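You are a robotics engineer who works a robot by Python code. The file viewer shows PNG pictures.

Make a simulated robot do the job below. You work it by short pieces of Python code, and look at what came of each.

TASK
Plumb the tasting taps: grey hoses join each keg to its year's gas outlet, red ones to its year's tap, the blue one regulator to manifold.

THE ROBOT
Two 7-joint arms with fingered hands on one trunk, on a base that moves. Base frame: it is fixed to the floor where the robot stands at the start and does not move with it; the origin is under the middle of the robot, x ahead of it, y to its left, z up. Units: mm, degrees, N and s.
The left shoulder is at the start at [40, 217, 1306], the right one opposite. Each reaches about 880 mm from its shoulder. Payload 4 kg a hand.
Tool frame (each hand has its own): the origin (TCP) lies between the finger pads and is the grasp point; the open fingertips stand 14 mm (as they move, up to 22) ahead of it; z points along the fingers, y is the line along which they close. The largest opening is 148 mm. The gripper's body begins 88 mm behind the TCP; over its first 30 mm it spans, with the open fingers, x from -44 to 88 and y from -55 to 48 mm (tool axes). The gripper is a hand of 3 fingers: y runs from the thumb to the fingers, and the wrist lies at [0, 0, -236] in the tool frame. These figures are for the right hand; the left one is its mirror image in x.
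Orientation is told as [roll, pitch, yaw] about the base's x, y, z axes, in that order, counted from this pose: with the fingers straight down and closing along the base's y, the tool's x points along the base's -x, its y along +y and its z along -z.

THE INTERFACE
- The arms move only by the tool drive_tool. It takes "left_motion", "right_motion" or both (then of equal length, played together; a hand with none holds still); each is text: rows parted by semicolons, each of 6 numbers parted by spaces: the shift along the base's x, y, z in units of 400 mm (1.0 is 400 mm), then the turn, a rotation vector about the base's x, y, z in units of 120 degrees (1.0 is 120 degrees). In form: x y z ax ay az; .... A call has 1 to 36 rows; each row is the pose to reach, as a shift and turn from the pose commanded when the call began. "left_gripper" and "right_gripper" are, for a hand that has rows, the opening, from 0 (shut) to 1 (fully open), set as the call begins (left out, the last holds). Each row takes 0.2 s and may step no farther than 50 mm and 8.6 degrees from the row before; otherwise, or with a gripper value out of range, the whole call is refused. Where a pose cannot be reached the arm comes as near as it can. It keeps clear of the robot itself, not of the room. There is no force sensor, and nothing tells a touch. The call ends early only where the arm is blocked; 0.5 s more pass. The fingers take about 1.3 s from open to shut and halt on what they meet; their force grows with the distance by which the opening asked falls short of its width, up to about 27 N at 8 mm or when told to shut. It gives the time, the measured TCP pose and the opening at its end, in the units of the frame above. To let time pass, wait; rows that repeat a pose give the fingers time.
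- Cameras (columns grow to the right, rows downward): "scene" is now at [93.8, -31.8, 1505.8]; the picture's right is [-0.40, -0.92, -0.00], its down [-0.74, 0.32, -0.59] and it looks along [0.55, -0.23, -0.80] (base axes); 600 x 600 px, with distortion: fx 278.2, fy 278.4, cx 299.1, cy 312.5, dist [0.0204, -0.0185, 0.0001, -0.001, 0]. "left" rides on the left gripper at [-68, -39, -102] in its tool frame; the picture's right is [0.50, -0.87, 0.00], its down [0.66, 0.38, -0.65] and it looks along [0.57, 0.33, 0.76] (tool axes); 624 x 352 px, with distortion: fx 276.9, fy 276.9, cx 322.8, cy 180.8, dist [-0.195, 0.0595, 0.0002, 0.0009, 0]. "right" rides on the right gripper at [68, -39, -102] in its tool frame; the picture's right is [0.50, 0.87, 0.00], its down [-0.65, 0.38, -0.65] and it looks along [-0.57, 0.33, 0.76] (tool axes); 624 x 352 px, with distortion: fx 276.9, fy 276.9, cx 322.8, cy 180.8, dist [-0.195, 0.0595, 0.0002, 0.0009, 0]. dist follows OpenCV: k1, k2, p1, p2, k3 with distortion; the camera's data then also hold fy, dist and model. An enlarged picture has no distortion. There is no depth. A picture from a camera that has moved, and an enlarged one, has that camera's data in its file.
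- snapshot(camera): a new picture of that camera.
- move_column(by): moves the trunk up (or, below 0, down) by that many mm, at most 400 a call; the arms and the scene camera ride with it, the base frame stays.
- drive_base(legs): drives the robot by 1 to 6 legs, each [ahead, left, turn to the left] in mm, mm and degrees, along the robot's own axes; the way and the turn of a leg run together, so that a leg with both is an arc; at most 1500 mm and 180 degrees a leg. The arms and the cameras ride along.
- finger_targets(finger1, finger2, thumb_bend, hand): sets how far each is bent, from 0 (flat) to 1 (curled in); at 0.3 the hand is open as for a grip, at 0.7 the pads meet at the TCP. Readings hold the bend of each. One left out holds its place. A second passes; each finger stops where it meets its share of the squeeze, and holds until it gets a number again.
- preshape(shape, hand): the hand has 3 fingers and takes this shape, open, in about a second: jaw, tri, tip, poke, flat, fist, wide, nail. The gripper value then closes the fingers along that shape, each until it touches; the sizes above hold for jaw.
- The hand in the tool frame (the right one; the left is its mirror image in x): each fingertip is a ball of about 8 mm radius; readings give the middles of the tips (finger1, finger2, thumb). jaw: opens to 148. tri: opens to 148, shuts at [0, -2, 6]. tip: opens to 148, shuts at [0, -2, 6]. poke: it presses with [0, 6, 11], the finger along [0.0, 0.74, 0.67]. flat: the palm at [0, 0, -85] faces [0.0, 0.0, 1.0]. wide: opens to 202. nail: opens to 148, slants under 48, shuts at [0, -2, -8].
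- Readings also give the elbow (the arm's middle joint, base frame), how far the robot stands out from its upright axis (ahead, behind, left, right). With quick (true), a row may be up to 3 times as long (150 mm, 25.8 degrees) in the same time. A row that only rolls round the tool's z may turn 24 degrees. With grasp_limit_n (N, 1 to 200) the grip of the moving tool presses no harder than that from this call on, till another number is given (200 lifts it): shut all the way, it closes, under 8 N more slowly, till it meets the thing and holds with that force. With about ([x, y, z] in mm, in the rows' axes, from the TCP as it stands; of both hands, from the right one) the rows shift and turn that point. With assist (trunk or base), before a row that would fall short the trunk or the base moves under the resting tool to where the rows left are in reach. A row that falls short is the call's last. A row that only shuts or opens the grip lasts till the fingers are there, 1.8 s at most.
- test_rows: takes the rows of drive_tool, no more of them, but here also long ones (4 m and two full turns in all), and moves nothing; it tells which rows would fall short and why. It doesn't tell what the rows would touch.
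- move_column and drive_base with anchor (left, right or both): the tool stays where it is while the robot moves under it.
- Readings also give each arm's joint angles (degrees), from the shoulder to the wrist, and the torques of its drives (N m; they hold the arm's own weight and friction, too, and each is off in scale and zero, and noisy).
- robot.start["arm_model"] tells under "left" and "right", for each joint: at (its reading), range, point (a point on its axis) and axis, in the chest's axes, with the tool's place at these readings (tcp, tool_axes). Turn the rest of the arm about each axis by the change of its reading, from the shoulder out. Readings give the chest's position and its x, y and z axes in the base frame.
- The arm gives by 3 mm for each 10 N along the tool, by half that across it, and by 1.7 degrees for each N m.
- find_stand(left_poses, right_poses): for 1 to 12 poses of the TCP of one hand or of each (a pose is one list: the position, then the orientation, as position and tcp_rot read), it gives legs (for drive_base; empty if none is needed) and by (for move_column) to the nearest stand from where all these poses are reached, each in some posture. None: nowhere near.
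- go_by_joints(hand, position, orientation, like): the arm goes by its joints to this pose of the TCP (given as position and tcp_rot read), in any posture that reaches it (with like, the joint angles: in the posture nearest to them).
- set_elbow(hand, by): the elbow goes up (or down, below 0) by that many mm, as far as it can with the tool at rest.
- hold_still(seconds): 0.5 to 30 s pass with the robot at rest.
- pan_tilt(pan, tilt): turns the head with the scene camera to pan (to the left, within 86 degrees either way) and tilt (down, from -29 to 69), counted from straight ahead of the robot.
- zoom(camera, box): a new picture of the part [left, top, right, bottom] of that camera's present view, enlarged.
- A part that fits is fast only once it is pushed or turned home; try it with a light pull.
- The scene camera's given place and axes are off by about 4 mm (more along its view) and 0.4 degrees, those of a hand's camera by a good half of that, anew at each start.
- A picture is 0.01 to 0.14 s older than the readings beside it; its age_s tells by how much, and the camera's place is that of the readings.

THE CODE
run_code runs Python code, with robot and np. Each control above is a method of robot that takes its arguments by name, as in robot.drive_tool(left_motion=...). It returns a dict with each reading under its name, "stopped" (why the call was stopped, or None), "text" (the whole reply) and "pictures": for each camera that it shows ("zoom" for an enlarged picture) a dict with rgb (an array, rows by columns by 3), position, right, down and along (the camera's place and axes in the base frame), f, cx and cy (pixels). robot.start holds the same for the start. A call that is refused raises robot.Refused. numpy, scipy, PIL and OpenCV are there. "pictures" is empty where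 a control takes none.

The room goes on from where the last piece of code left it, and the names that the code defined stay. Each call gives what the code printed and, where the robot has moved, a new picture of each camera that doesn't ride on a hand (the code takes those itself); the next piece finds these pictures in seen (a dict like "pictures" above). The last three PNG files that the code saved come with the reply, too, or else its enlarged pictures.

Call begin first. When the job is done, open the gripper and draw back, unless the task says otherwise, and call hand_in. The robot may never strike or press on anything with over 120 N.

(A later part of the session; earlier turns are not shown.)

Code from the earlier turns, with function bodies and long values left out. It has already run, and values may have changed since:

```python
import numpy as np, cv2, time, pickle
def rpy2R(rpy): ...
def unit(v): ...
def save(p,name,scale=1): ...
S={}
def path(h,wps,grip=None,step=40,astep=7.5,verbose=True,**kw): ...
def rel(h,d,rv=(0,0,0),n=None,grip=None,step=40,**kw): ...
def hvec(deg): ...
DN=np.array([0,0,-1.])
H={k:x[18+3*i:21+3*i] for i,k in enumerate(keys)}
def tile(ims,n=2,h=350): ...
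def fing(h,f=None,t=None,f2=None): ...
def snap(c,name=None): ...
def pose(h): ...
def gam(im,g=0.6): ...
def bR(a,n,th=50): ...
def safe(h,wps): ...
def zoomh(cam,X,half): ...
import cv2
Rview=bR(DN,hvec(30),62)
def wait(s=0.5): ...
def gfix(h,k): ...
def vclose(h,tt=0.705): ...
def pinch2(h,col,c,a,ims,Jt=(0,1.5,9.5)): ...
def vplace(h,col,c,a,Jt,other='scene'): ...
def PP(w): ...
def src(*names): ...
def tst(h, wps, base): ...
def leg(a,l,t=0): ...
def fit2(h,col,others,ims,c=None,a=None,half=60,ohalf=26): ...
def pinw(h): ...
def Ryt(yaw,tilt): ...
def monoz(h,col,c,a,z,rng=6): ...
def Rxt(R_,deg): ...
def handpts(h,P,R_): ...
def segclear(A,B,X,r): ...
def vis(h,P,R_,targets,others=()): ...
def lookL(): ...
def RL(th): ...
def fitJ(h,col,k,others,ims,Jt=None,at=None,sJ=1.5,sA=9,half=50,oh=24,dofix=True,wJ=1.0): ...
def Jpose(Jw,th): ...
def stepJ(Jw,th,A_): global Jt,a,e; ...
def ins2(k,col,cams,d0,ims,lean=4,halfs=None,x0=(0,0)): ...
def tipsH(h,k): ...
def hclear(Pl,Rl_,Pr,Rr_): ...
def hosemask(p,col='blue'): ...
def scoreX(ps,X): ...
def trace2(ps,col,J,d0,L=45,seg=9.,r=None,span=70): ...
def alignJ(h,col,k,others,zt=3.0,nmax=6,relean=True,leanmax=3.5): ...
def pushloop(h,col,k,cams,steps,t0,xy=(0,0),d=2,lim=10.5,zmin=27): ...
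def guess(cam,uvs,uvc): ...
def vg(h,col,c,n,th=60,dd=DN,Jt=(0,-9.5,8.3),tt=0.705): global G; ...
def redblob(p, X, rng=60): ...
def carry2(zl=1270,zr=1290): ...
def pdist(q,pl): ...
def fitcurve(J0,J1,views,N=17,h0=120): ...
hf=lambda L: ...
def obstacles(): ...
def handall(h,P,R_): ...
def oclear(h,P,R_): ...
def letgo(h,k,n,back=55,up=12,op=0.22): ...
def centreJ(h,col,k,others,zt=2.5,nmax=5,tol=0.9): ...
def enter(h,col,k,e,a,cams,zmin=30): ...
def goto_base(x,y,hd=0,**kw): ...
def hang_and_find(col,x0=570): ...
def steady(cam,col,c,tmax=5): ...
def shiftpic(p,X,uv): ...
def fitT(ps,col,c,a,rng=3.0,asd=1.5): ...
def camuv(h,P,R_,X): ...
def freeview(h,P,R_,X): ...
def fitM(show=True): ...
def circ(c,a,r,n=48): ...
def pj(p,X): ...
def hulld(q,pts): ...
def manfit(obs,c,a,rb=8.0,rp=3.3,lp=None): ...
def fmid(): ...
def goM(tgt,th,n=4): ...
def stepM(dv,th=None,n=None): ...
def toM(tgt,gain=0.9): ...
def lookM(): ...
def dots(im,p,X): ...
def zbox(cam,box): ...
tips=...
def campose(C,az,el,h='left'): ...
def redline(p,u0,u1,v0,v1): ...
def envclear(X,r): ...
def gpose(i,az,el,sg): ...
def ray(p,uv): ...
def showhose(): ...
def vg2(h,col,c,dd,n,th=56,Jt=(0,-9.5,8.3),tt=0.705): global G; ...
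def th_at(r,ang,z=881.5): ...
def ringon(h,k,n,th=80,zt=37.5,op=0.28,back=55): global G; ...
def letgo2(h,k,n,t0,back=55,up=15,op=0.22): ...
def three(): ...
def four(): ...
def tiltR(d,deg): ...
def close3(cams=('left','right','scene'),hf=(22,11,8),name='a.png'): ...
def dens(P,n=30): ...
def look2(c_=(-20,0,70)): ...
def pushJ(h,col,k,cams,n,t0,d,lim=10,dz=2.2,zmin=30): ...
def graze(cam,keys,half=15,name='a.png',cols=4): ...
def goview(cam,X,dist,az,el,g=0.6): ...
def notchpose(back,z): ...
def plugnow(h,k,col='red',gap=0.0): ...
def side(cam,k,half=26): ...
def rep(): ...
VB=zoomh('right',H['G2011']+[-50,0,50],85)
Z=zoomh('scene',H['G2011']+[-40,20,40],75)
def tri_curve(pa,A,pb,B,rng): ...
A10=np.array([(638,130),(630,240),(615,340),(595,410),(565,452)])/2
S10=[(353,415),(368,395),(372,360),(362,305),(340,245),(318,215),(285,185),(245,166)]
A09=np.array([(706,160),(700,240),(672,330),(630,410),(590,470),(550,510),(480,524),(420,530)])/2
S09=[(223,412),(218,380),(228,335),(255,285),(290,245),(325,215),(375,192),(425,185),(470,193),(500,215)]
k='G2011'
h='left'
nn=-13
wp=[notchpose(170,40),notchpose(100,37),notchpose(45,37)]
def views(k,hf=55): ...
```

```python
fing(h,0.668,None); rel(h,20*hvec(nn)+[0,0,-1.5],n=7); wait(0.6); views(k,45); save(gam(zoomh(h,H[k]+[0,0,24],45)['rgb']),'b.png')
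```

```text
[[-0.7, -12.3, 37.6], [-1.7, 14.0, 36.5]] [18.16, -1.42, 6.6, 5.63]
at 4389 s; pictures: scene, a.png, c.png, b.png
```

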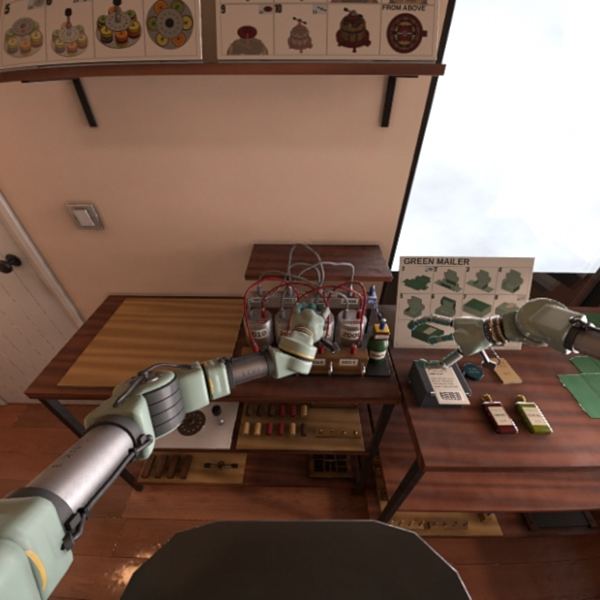

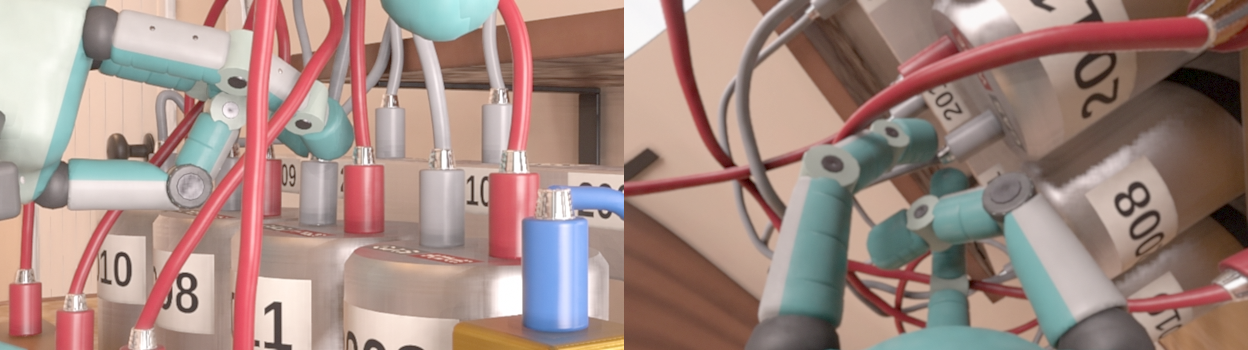

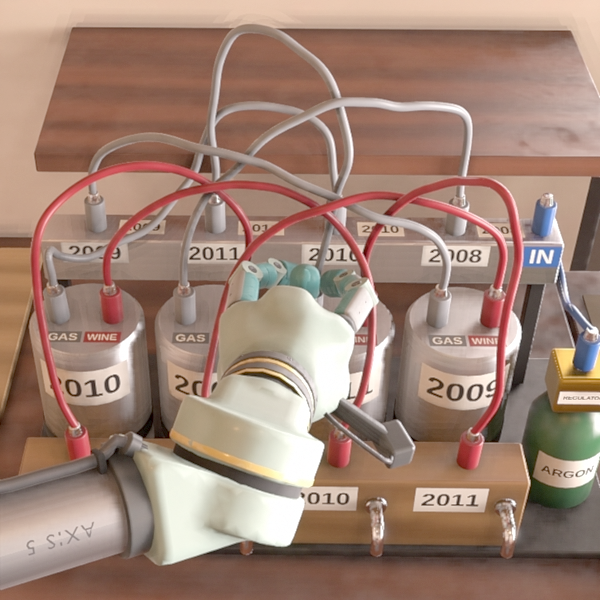

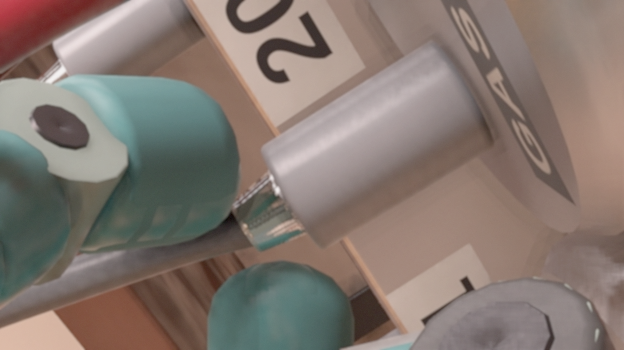

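```python
rel(h,1.0*hvec(nn)-0.7*hvec(nn+90)+[0,0,-0.8],n=2); wait(0.4); t0=S[h+'_joint torques'][0]; o=[side('right',k,15)]
fing(h,0.712,None); wait(0.3); rep(); o.append(side('right',k,15))
for i in range(2):
    rel(h,[0,0,-1.8]-0.2*hvec(nn),n=3); wait(0.6); dt=rep(); o.append(side('right',k,15))
    if dt>6.5: break
save(tile(o),'a.png'); save(gam(zoomh(h,H[k]+[0,0,24],45)['rgb']),'b.png')
```

```text
[[-1.3, -9.7, 35.6], [-0.8, 9.0, 35.2]] dtq 2.4 [-8.9  4.3  5.7  9.8  4.1  6.3]
[[-0.5, -10.3, 35.0], [-1.4, 6.4, 34.7]] dtq 4.2 [-10.5   4.7   5.8   6.2   4.2   5. ]
[[-0.6, -10.3, 34.7], [-1.5, 6.4, 34.4]] dtq 5.7 [-10.5   4.7   5.8   6.2   4.2   5. ]
at 4395 s; pictures: scene, a.png, b.png
```

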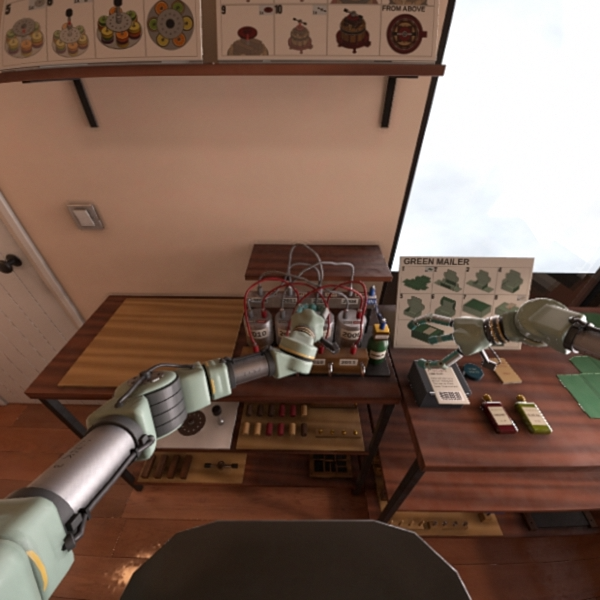

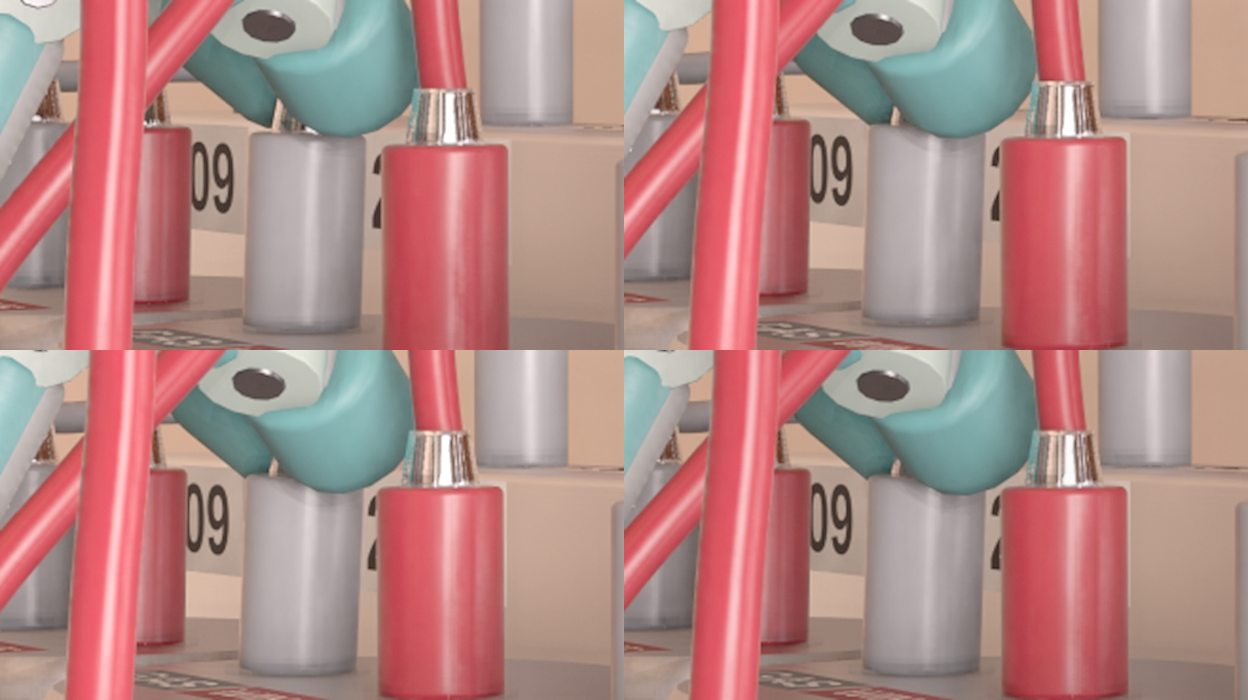

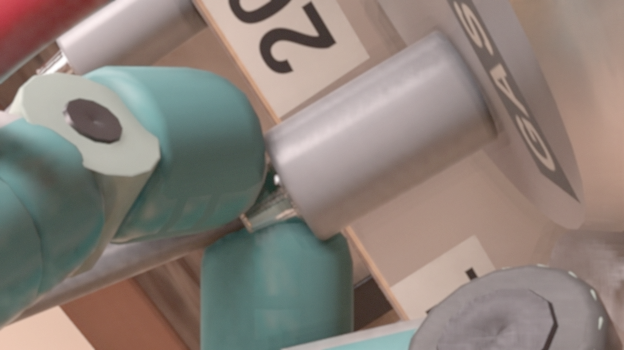

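```python
o=[]
for dv in (1.2*hvec(nn+90)+[0,0,-1.2],0.3*hvec(nn+90)+[0,0,-1.5]):
    rel(h,dv,n=3); wait(0.6); dt=rep(); o.append(cv2.rotate(gam(zoomh('right',H[k]+[0,0,12],15)['rgb']),cv2.ROTATE_180))
    if dt>8.5: break
o+=[side('right',k,45),gam(zoomh(h,H[k]+[0,0,15],35)['rgb'])]; save(tile(o),'a.png')
```

```text
[[-0.8, -10.3, 34.6], [-1.7, 6.4, 34.3]] dtq 5.7 [-10.5   4.7   5.8   6.2   4.2   5. ]
[[-0.8, -10.0, 34.2], [-1.7, 6.7, 34.0]] dtq 7.1 [-10.5   4.7   5.8   6.2   4.2   5. ]
at 4398 s; pictures: scene, a.png
```

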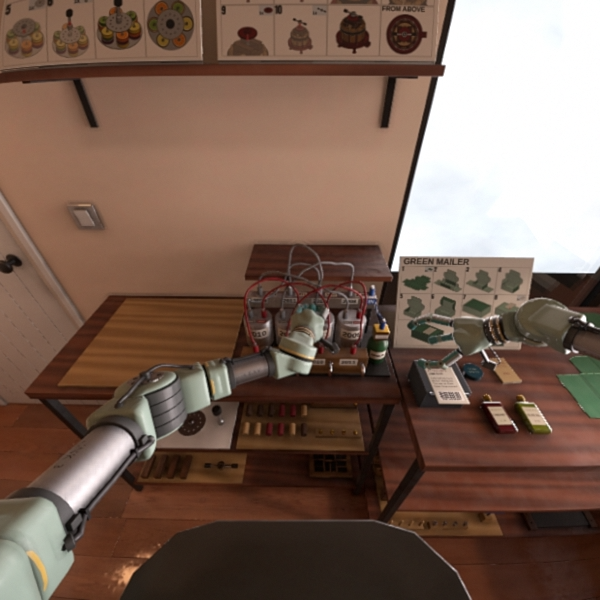

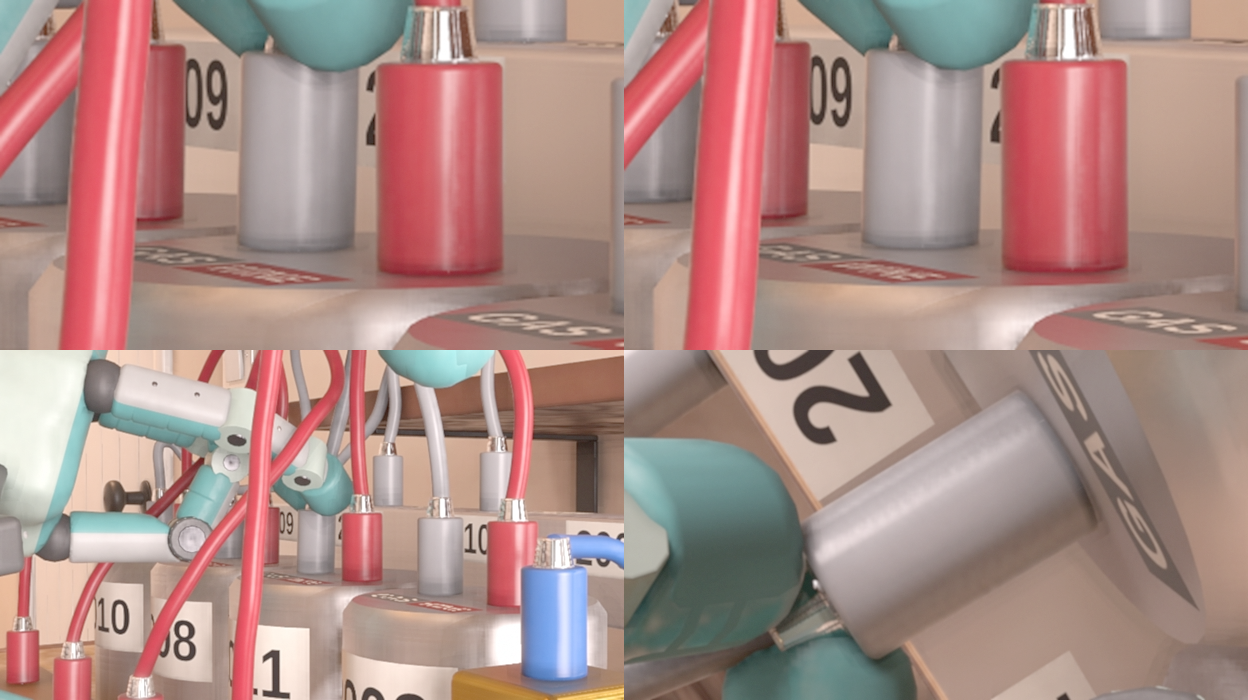

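```python
p=zoomh('right',H[k]+[0,-8,2],7); save(cv2.resize(cv2.rotate(gam(p['rgb']),cv2.ROTATE_180),None,fx=2,fy=2),'a.png')
p=zoomh(h,H[k]+[0,0,2],13); save(cv2.resize(gam(p['rgb']),None,fx=1.5,fy=1.5),'b.png')
```

```text
at 4398 s; pictures: a.png, b.png
```

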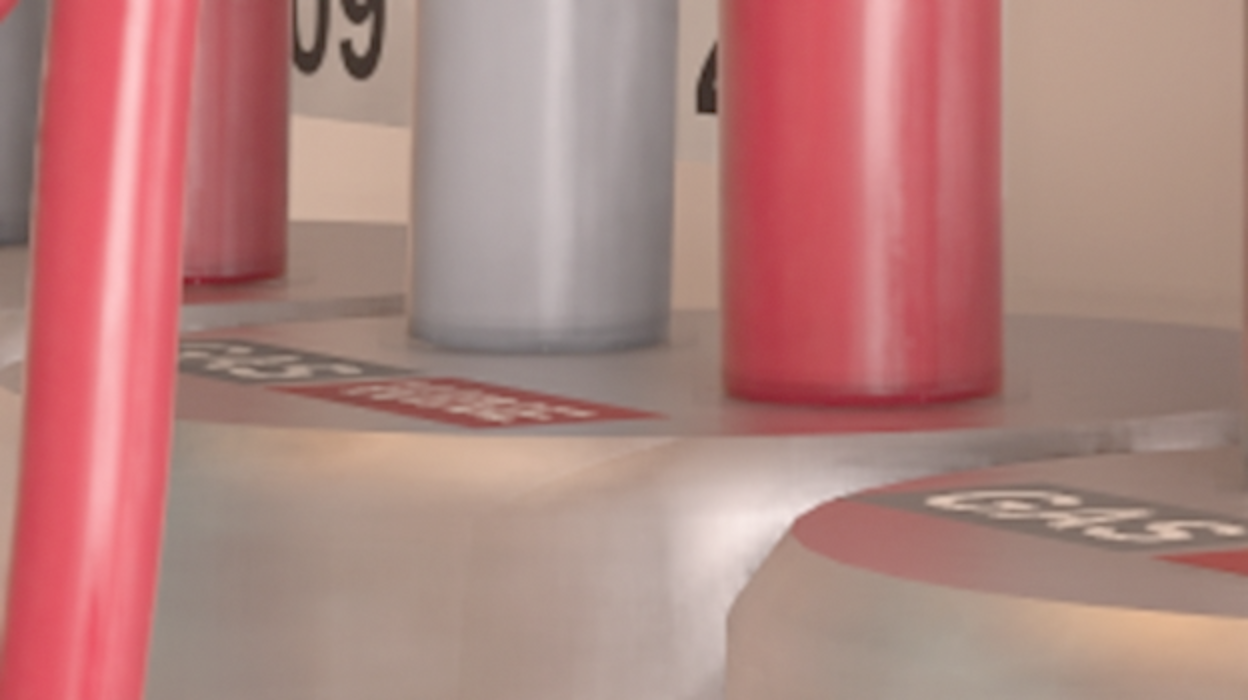

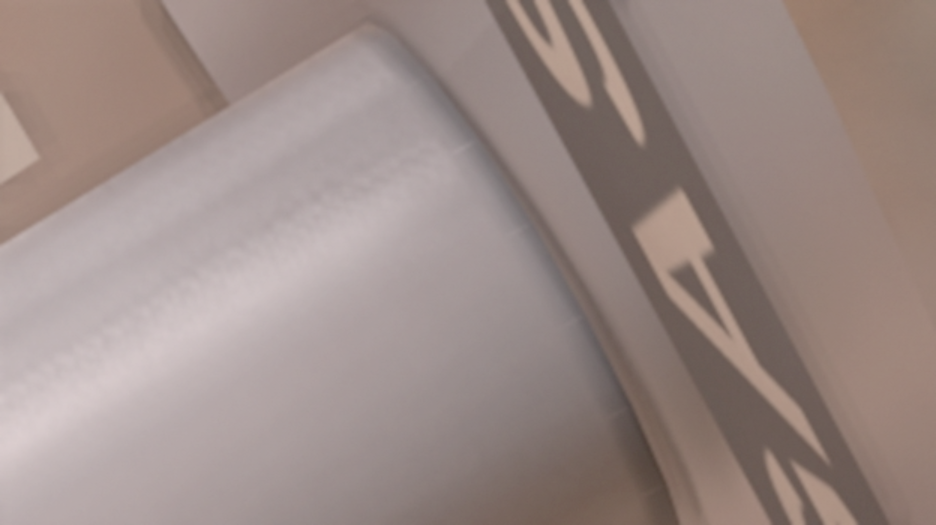

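```python
rel(h,-1.6*hvec(nn)+[0,0,-1.0],n=3); wait(0.6); rep()
o=[gam(zoomh(h,H[k]+[0,0,2],13)['rgb']),cv2.rotate(gam(zoomh('right',H[k]+[0,0,12],15)['rgb']),cv2.ROTATE_180)]
rel(h,[0,0,3]+0.8*hvec(nn),n=2); wait(0.3); rel(h,[0,0,2],n=2); wait(0.3); rep(); fing(h,0.664,None); wait(0.3); rel(h,[0,0,2.5],n=2)
rel(h,-22*hvec(nn),n=5); fing(h,0.69,None); rel(h,-30*hvec(nn),n=6); wait(0.3); o.append(side('right',k,70))
rel(h,-60*hvec(nn),n=9); rel(h,-60*hvec(nn),n=6); wait(0.5); o.append(side('right',k,70)); save(tile(o),'a.png'); save(gam(zoomh('scene',H[k]+[-30,10,45],90)['rgb']),'c.png')
```

```text
[[-2.5, -9.3, 34.1], [-2.3, 6.7, 33.5]] dtq 8.9 [-8.2  4.7  6.3  7.8  4.2  6.7]
[[-1.1, -8.3, 33.6], [-1.7, 8.0, 32.2]] dtq 4.9 [-9.9  3.2  5.4  6.4  1.8  5.3]
at 4415 s; pictures: scene, a.png, c.png
```

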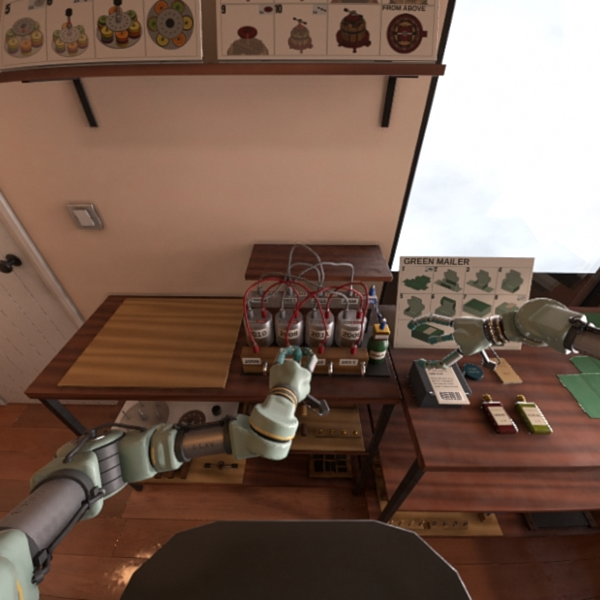

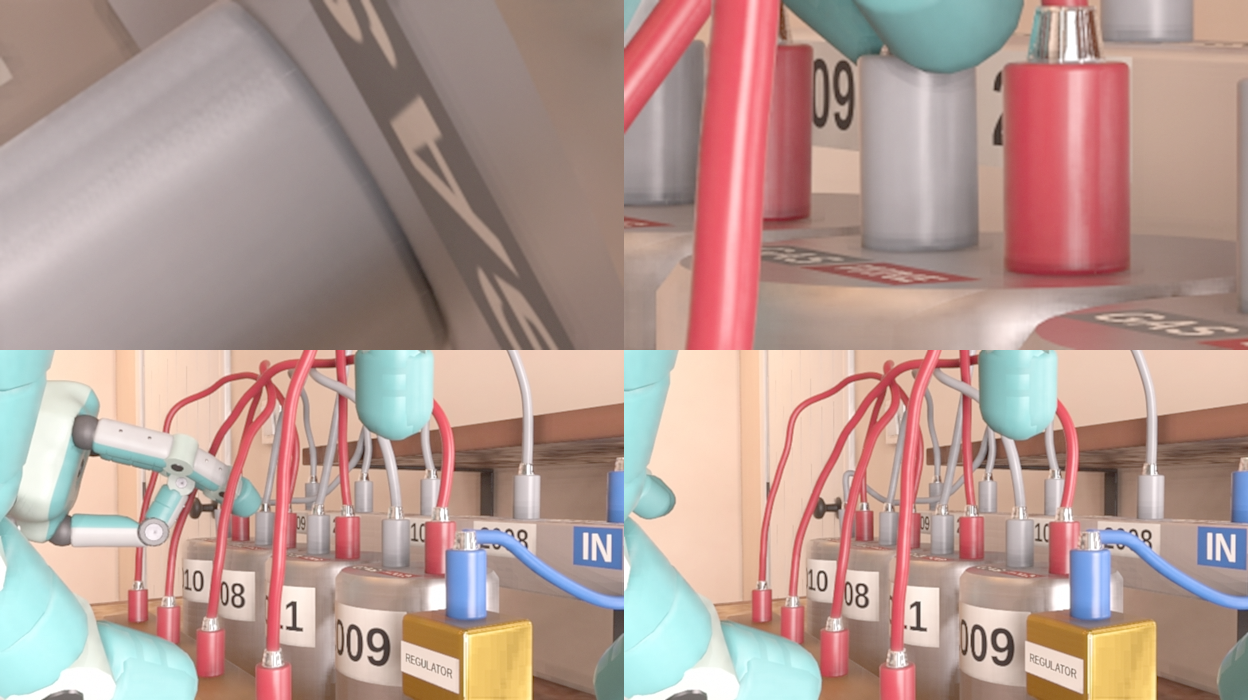

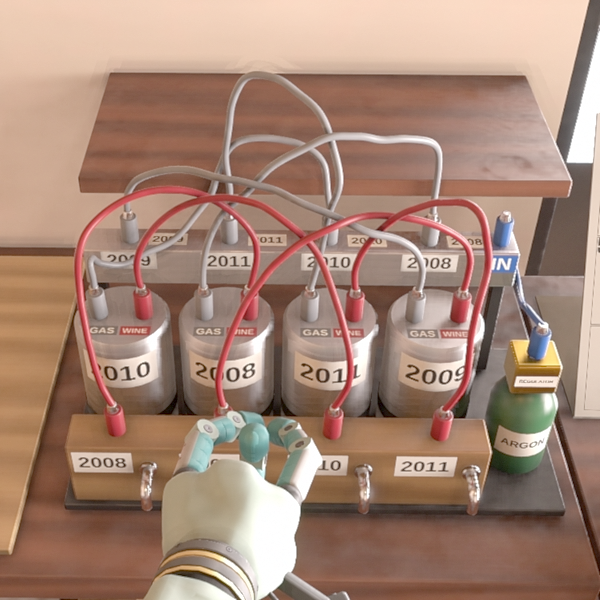

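```python
k='T2008'; h='left'; nn=0; Rq=bR(DN,hvec(nn),32); G=np.array([0,7.,6.])
wp=[notchpose(125,85),notchpose(70,42),notchpose(30,37.5)]; safe(h,wp+[notchpose(0,27)])
path(h,wp[:1],step=12,astep=4); fing(h,0.65,1.0); path(h,wp[1:],step=7); wait(0.6)
T,im=plugnow(h,k,gap=0.5); views(k,40); save(im,'b.png')
```

```text
left at [ 325.5 -440.  1025.6] rpy [ 57.9  -0.2 -90.1] err [ 1.47 -1.14 -0.24] 0.2 gap 37.1
left at [ 416.9 -437.9  978.8] rpy [ 58.1   0.5 -90.1] err [-2.13  0.96  0.46] 0.5 gap 35.8
fit [-0.5  0.6 -1.2] [-0.6  0.5 -1.2] [30.2] tips(n,l,z) [[-30.5, -13.8, 37.4], [-29.6, 17.0, 39.4], [-56.3, 1.4, 79.1]] tq [13.62, 1.49, 5.87, 6.9]
[[-31.1, -13.3, 36.2], [-30.2, 17.6, 38.3]] [13.62, 1.49, 5.87, 6.9]
at 4424 s; pictures: scene, a.png, c.png, b.png
```

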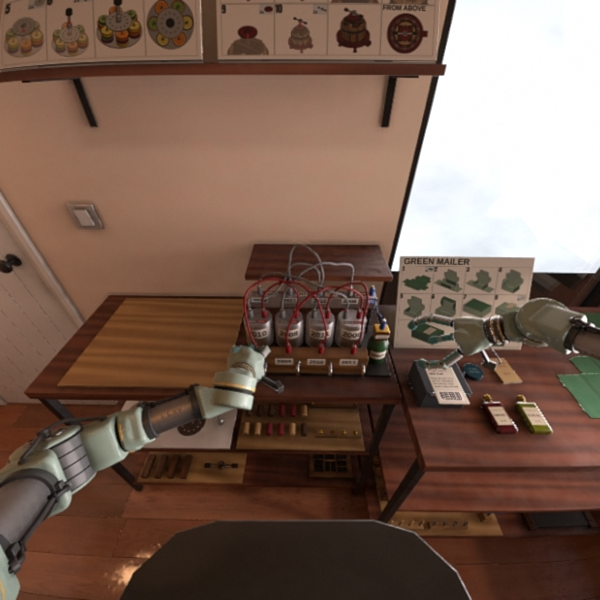

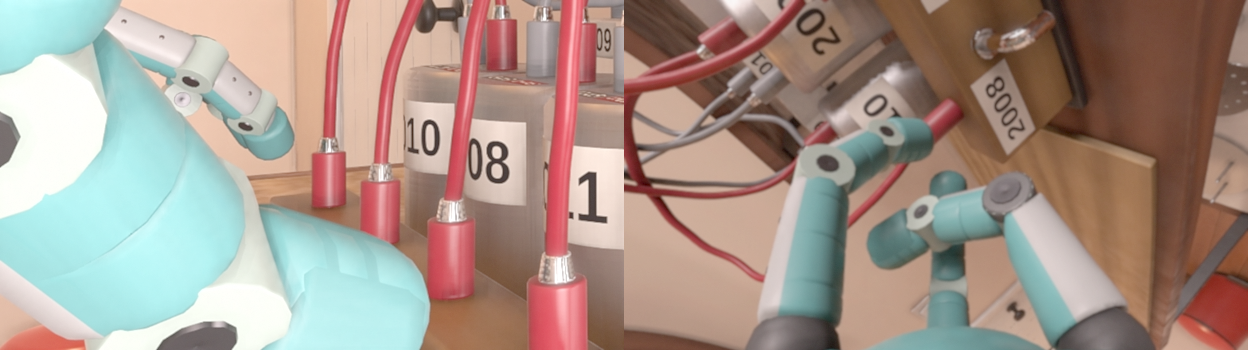

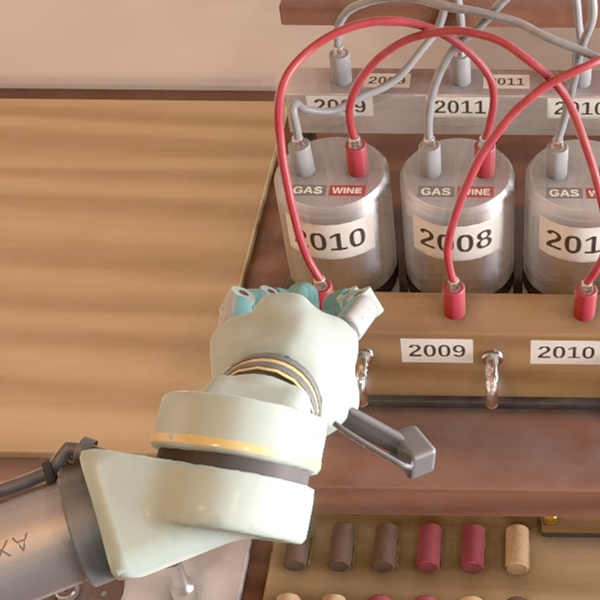

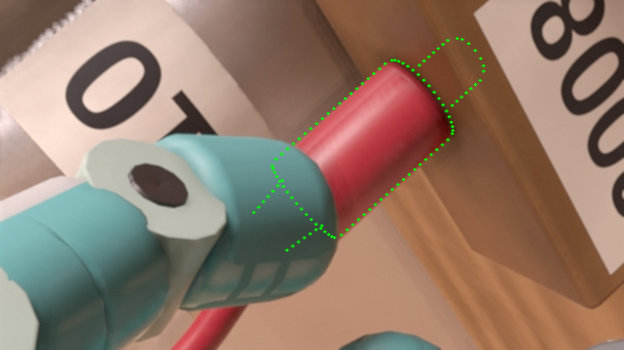

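```python
rel(h,30.5*hvec(nn)-1.3*hvec(nn+90)+[0,0,-1.5],n=7); wait(0.6); t0=S[h+'_joint torques'][0]; rep(); o=[gam(zoomh(h,H[k]+[0,0,20],40)['rgb'])]
P,R_=pose(h); T=P+tips(h)@R_.T-H[k]; m=T[:2].mean(0); print(m)
if abs(m[0])<3 and abs(m[1])<3:
    fing(h,0.68,None); fing(h,0.712,None); wait(0.3); rep(); o.append(gam(zoomh(h,H[k]+[0,0,20],40)['rgb']))
    for i in range(3):
        rel(h,[0,0,-2.0]-0.45*hvec(nn),n=3); wait(0.6); dt=rep()
        if dt>6.5: break
    o+=[gam(zoomh(h,H[k]+[0,0,20],40)['rgb']),side('right',k,14)]
save(tile(o),'a.png')
```

```text
[[-0.3, -15.1, 35.9], [0.6, 15.8, 37.9]] dtq 0.0 [-15.1   7.3   5.9  15.8   9.3   5.7]
[-0.62  0.77 35.84]
[[-3.1, -6.6, 34.7], [-1.3, 11.0, 35.2]] dtq 1.4 [-5.7  3.1  5.9 12.   4.4  7.2]
[[-4.5, -8.8, 32.7], [-2.5, 8.4, 33.3]] dtq 3.4 [-6.4  3.1  5.4 10.9  4.6  6.8]
[[-1.9, -8.9, 33.8], [-1.4, 8.1, 35.1]] dtq 2.8 [-7.9  4.8  5.8  9.1  6.1  5.6]
[[-1.9, -9.4, 32.7], [-0.6, 7.4, 34.6]] dtq 4.7 [-8.2  5.   5.9  8.6  7.2  6. ]
at 4434 s; pictures: scene, a.png
```

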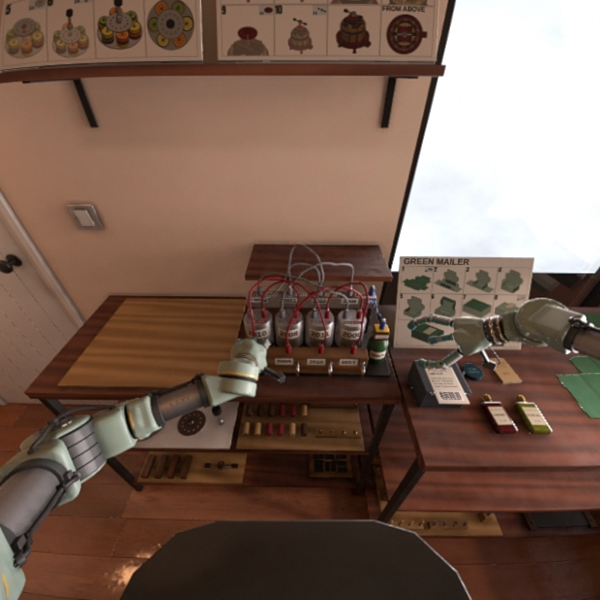

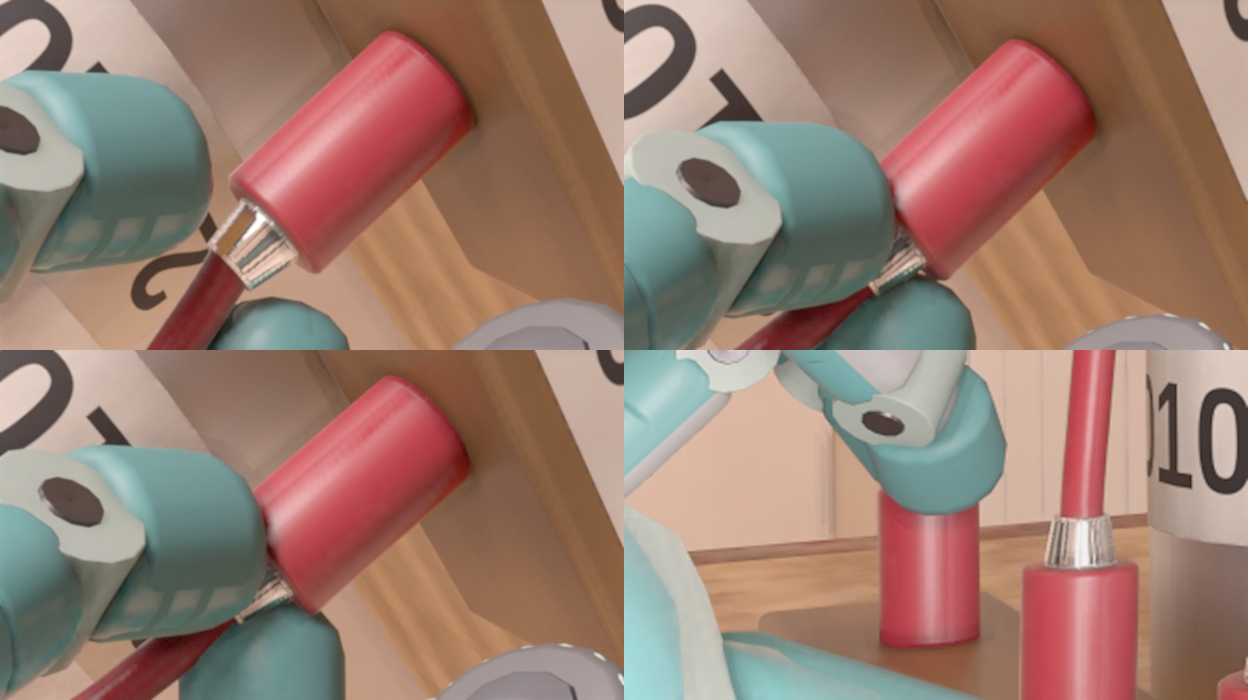

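```python
rel(h,[0,0,-2.0],n=3); wait(0.6); rep(); o=[side('right',k,14)]
rel(h,[0,0,3]+0.6*hvec(nn),n=2); wait(0.3); rel(h,[0,0,2.5],n=2); wait(0.3); rep(); fing(h,0.645,None); wait(0.3); rel(h,[0,0,3],n=2)
rel(h,-50*hvec(nn)+[0,0,5],n=8); rel(h,-80*hvec(nn)+[0,0,25],n=8)
rel('right',[-40,-20,120],n=8)
goview('left',H['T2009']+[0,-35,16],315,-25,0,g=0.8)
graze('left',['T2008','T2009','T2010','T2011'],half=12,cols=4)
goview('left',H['G2008']+[0,0,14],345,-20,0,g=0.8)
graze('left',['G2010','W2010','G2008','W2008'],half=11,cols=4,name='b.png')
goview('left',H['W2011']+[0,0,14],340,-18,0,g=0.8)
graze('left',['G2011','W2011','G2009','W2009','REG','W2008','G2008','W2010'],half=11,cols=4,name='c.png')
```

```text
[[-2.7, -9.2, 32.1], [-2.0, 8.8, 33.2]] dtq 8.6 [-6.4  1.9  6.6 11.6  3.1  6.7]
[[-2.0, -9.4, 34.3], [-1.3, 8.6, 33.9]] dtq 6.4 [-6.9 -0.4  5.7 11.1 -0.4  6.5]
[ 287. -489.  952.]
left at [ 286.9 -488.7  953.6] rpy [  30.5   40.6 -163. ] err [0.35 0.38 1.19] 0.6 gap 114.9
[ 334. -441. 1016.]
left at [ 333.8 -440.5 1017.4] rpy [  29.8   41.2 -158.8] err [0.04 0.15 1.77] 0.3 gap 114.9
[ 333. -584. 1015.]
left at [ 331.8 -583.1 1015. ] rpy [  30.1   41.2 -156.4] err [-1.34  0.59 -0.46] 0.3 gap 114.9
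at 4459 s; pictures: scene, a.png, b.png, c.png
```

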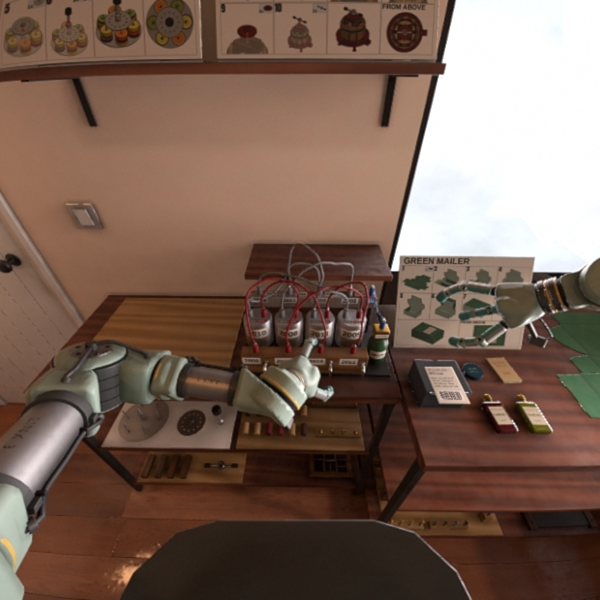

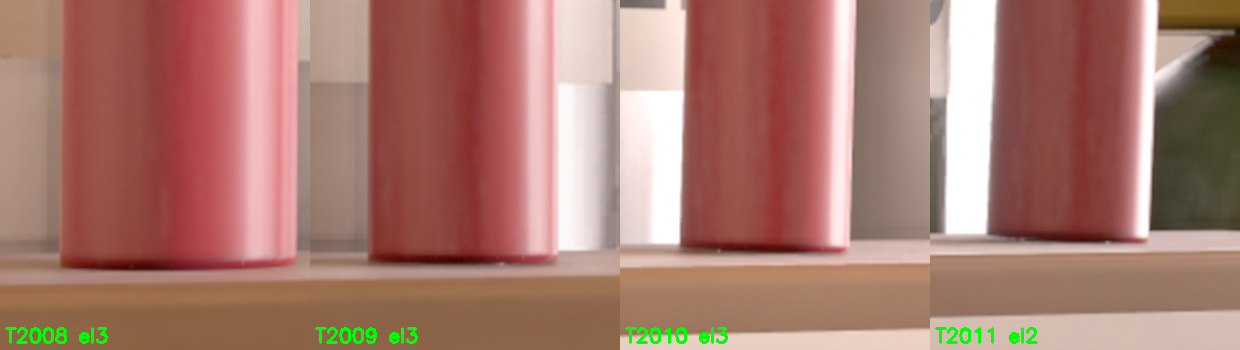

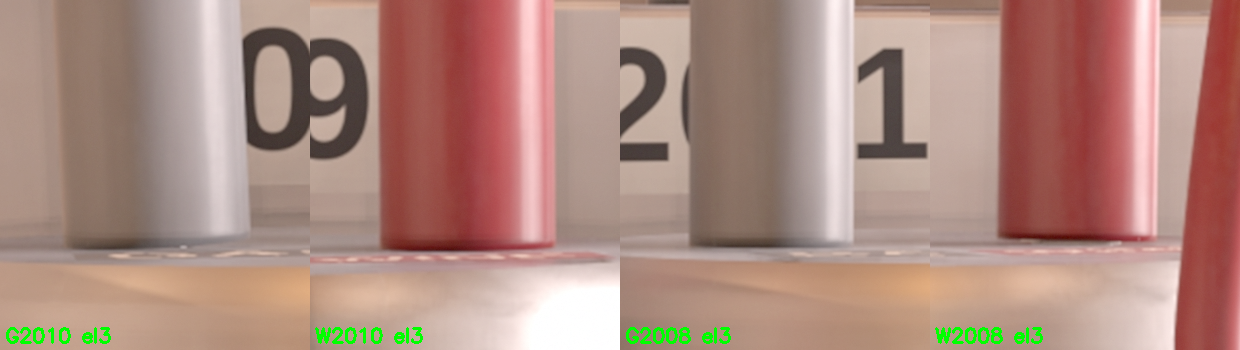

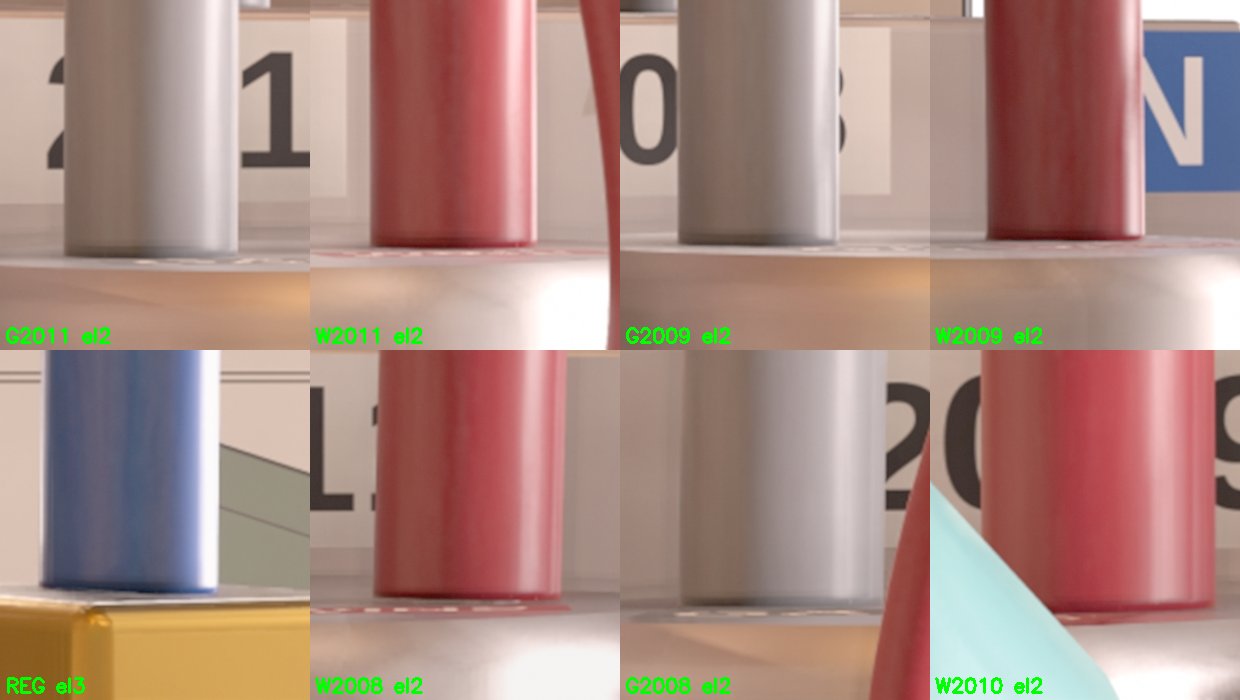

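```python
goview('left',H['M2010']+[0,30,16],425,-12,1,g=0.8)
graze('left',['M2009','M2011','M2010','M2008','MIN'],half=11,cols=3)
bx,by,bh=S['robot x, y, heading']
rel('left',[-10,60,110],n=8)
tl=(np.array([bx+430,by+280,1190.]),rpy2R([15,0,-100])); tr=(np.array([bx+430,by-300,1200.]),Rview)
safe('left',[tl]); safe('right',[tr]); path('left',[tl],grip=1.0,step=20,astep=5); path('right',[tr],grip=1.0,step=20,astep=5); wait(10)
Z=zoomh('scene',H['G2011']+[-10,-10,50],95); save(cv2.resize(gam(Z['rgb']),None,fx=1.7,fy=1.7),'b.png')
save(gam(zoomh('scene',[520,-560,900],330)['rgb']),'c.png')
```

```text
[ 325. -539. 1048.]
left at [ 325.8 -541.2 1045.9] rpy [  29.5   40.3 -151.1] err [ 1.01 -2.08 -1.83] 0.3 gap 114.9
left at [ 221.6 -277.  1188.6] rpy [  14.7    0.  -100. ] err [-3.   0.2 -1.4] 0.3 gap 146.9
right at [ 220.9 -856.5 1200.2] rpy [ 28.1  -0.2 -60.4] err [-3.7  0.7  0.2] 0.5 gap 146.6
Traceback (most recent call last):
  File "code621", line 8, in <module>
    save(gam(zoomh('scene',[520,-560,900],330)['rgb']),'c.png')
             ~~~~~^^^^^^^^^^^^^^^^^^^^^^^^^^^^
  File "code88", line 2, in zoomh
    if cam=='scene': return zoomat('scene',X,half)
                            ~~~~~~^^^^^^^^^^^^^^^^
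  File "code7", line 12, in zoomat
    return zoom(c,box,name)
  File "code31", line 23, in zoom
    p=fin(c,robot.zoom(camera=c,box=[float(b) for b in box])['pictures']['zoom'])
            ~~~~~~~~~~^^^^^^^^^^^^^^^^^^^^^^^^^^^^^^^^^^^^^^
Refused: -27.77637661804431 is not a number from 0 to 600
at 4481 s; pictures: scene, a.png, b.png
```

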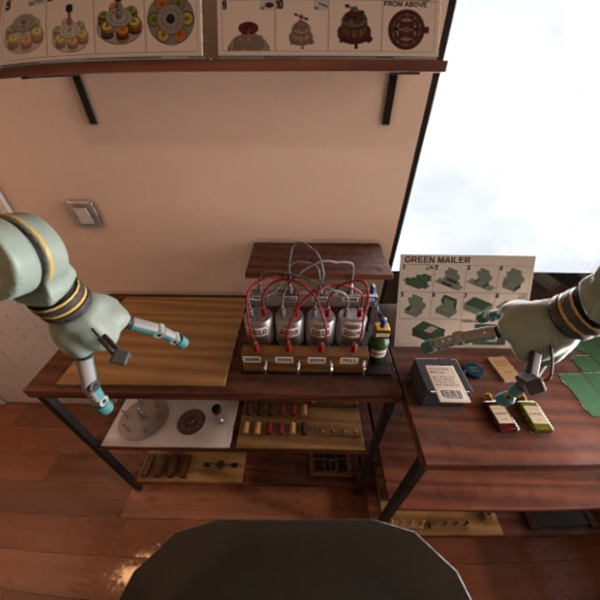

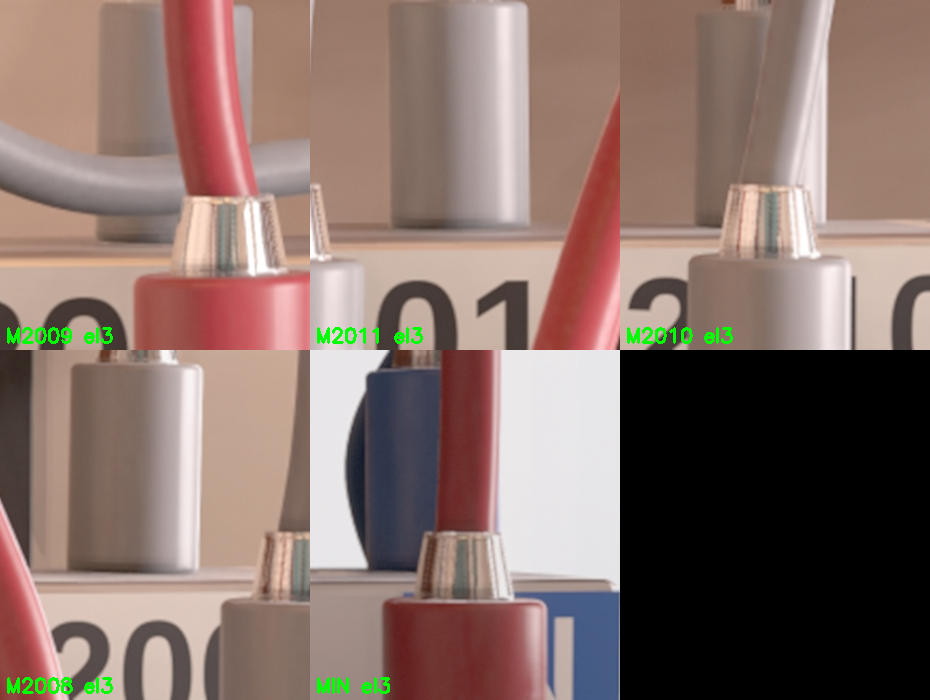

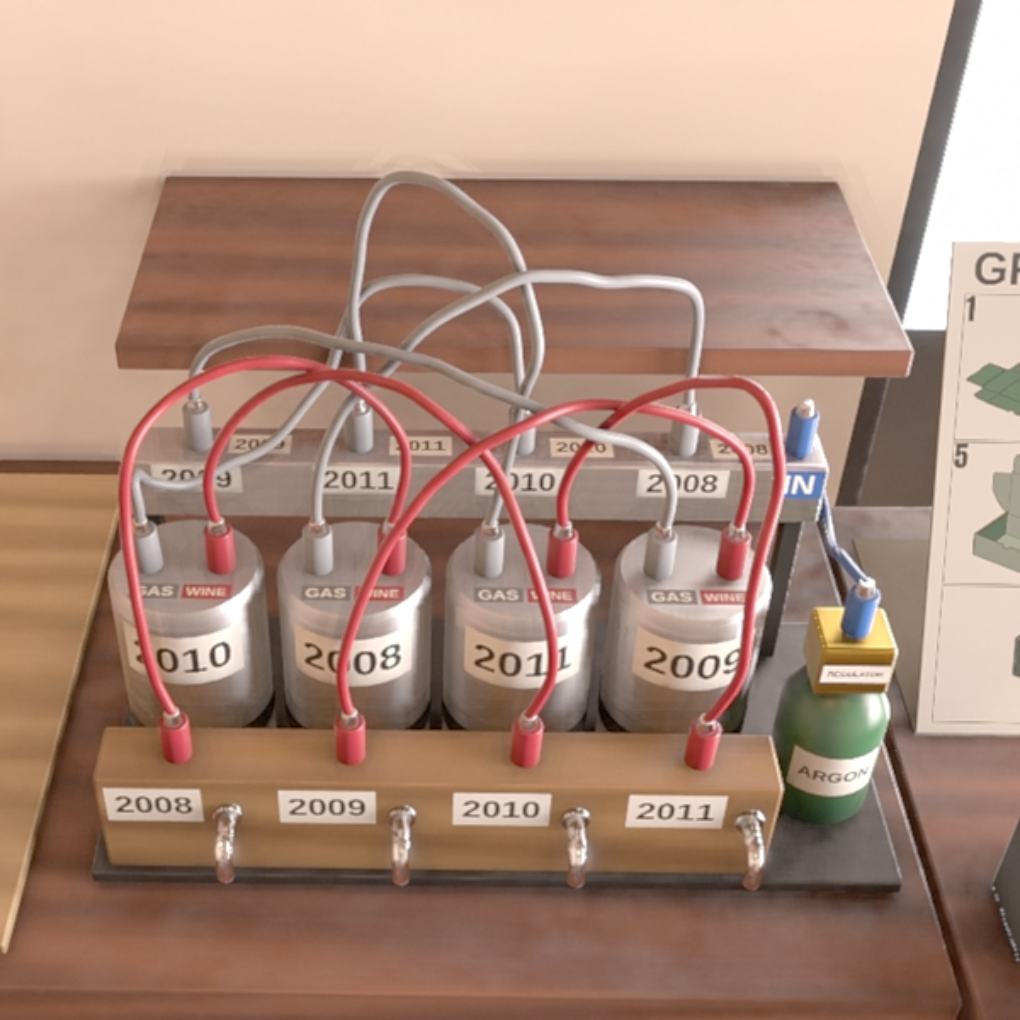

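Request:
hand_in()

```text
Handed in.
```

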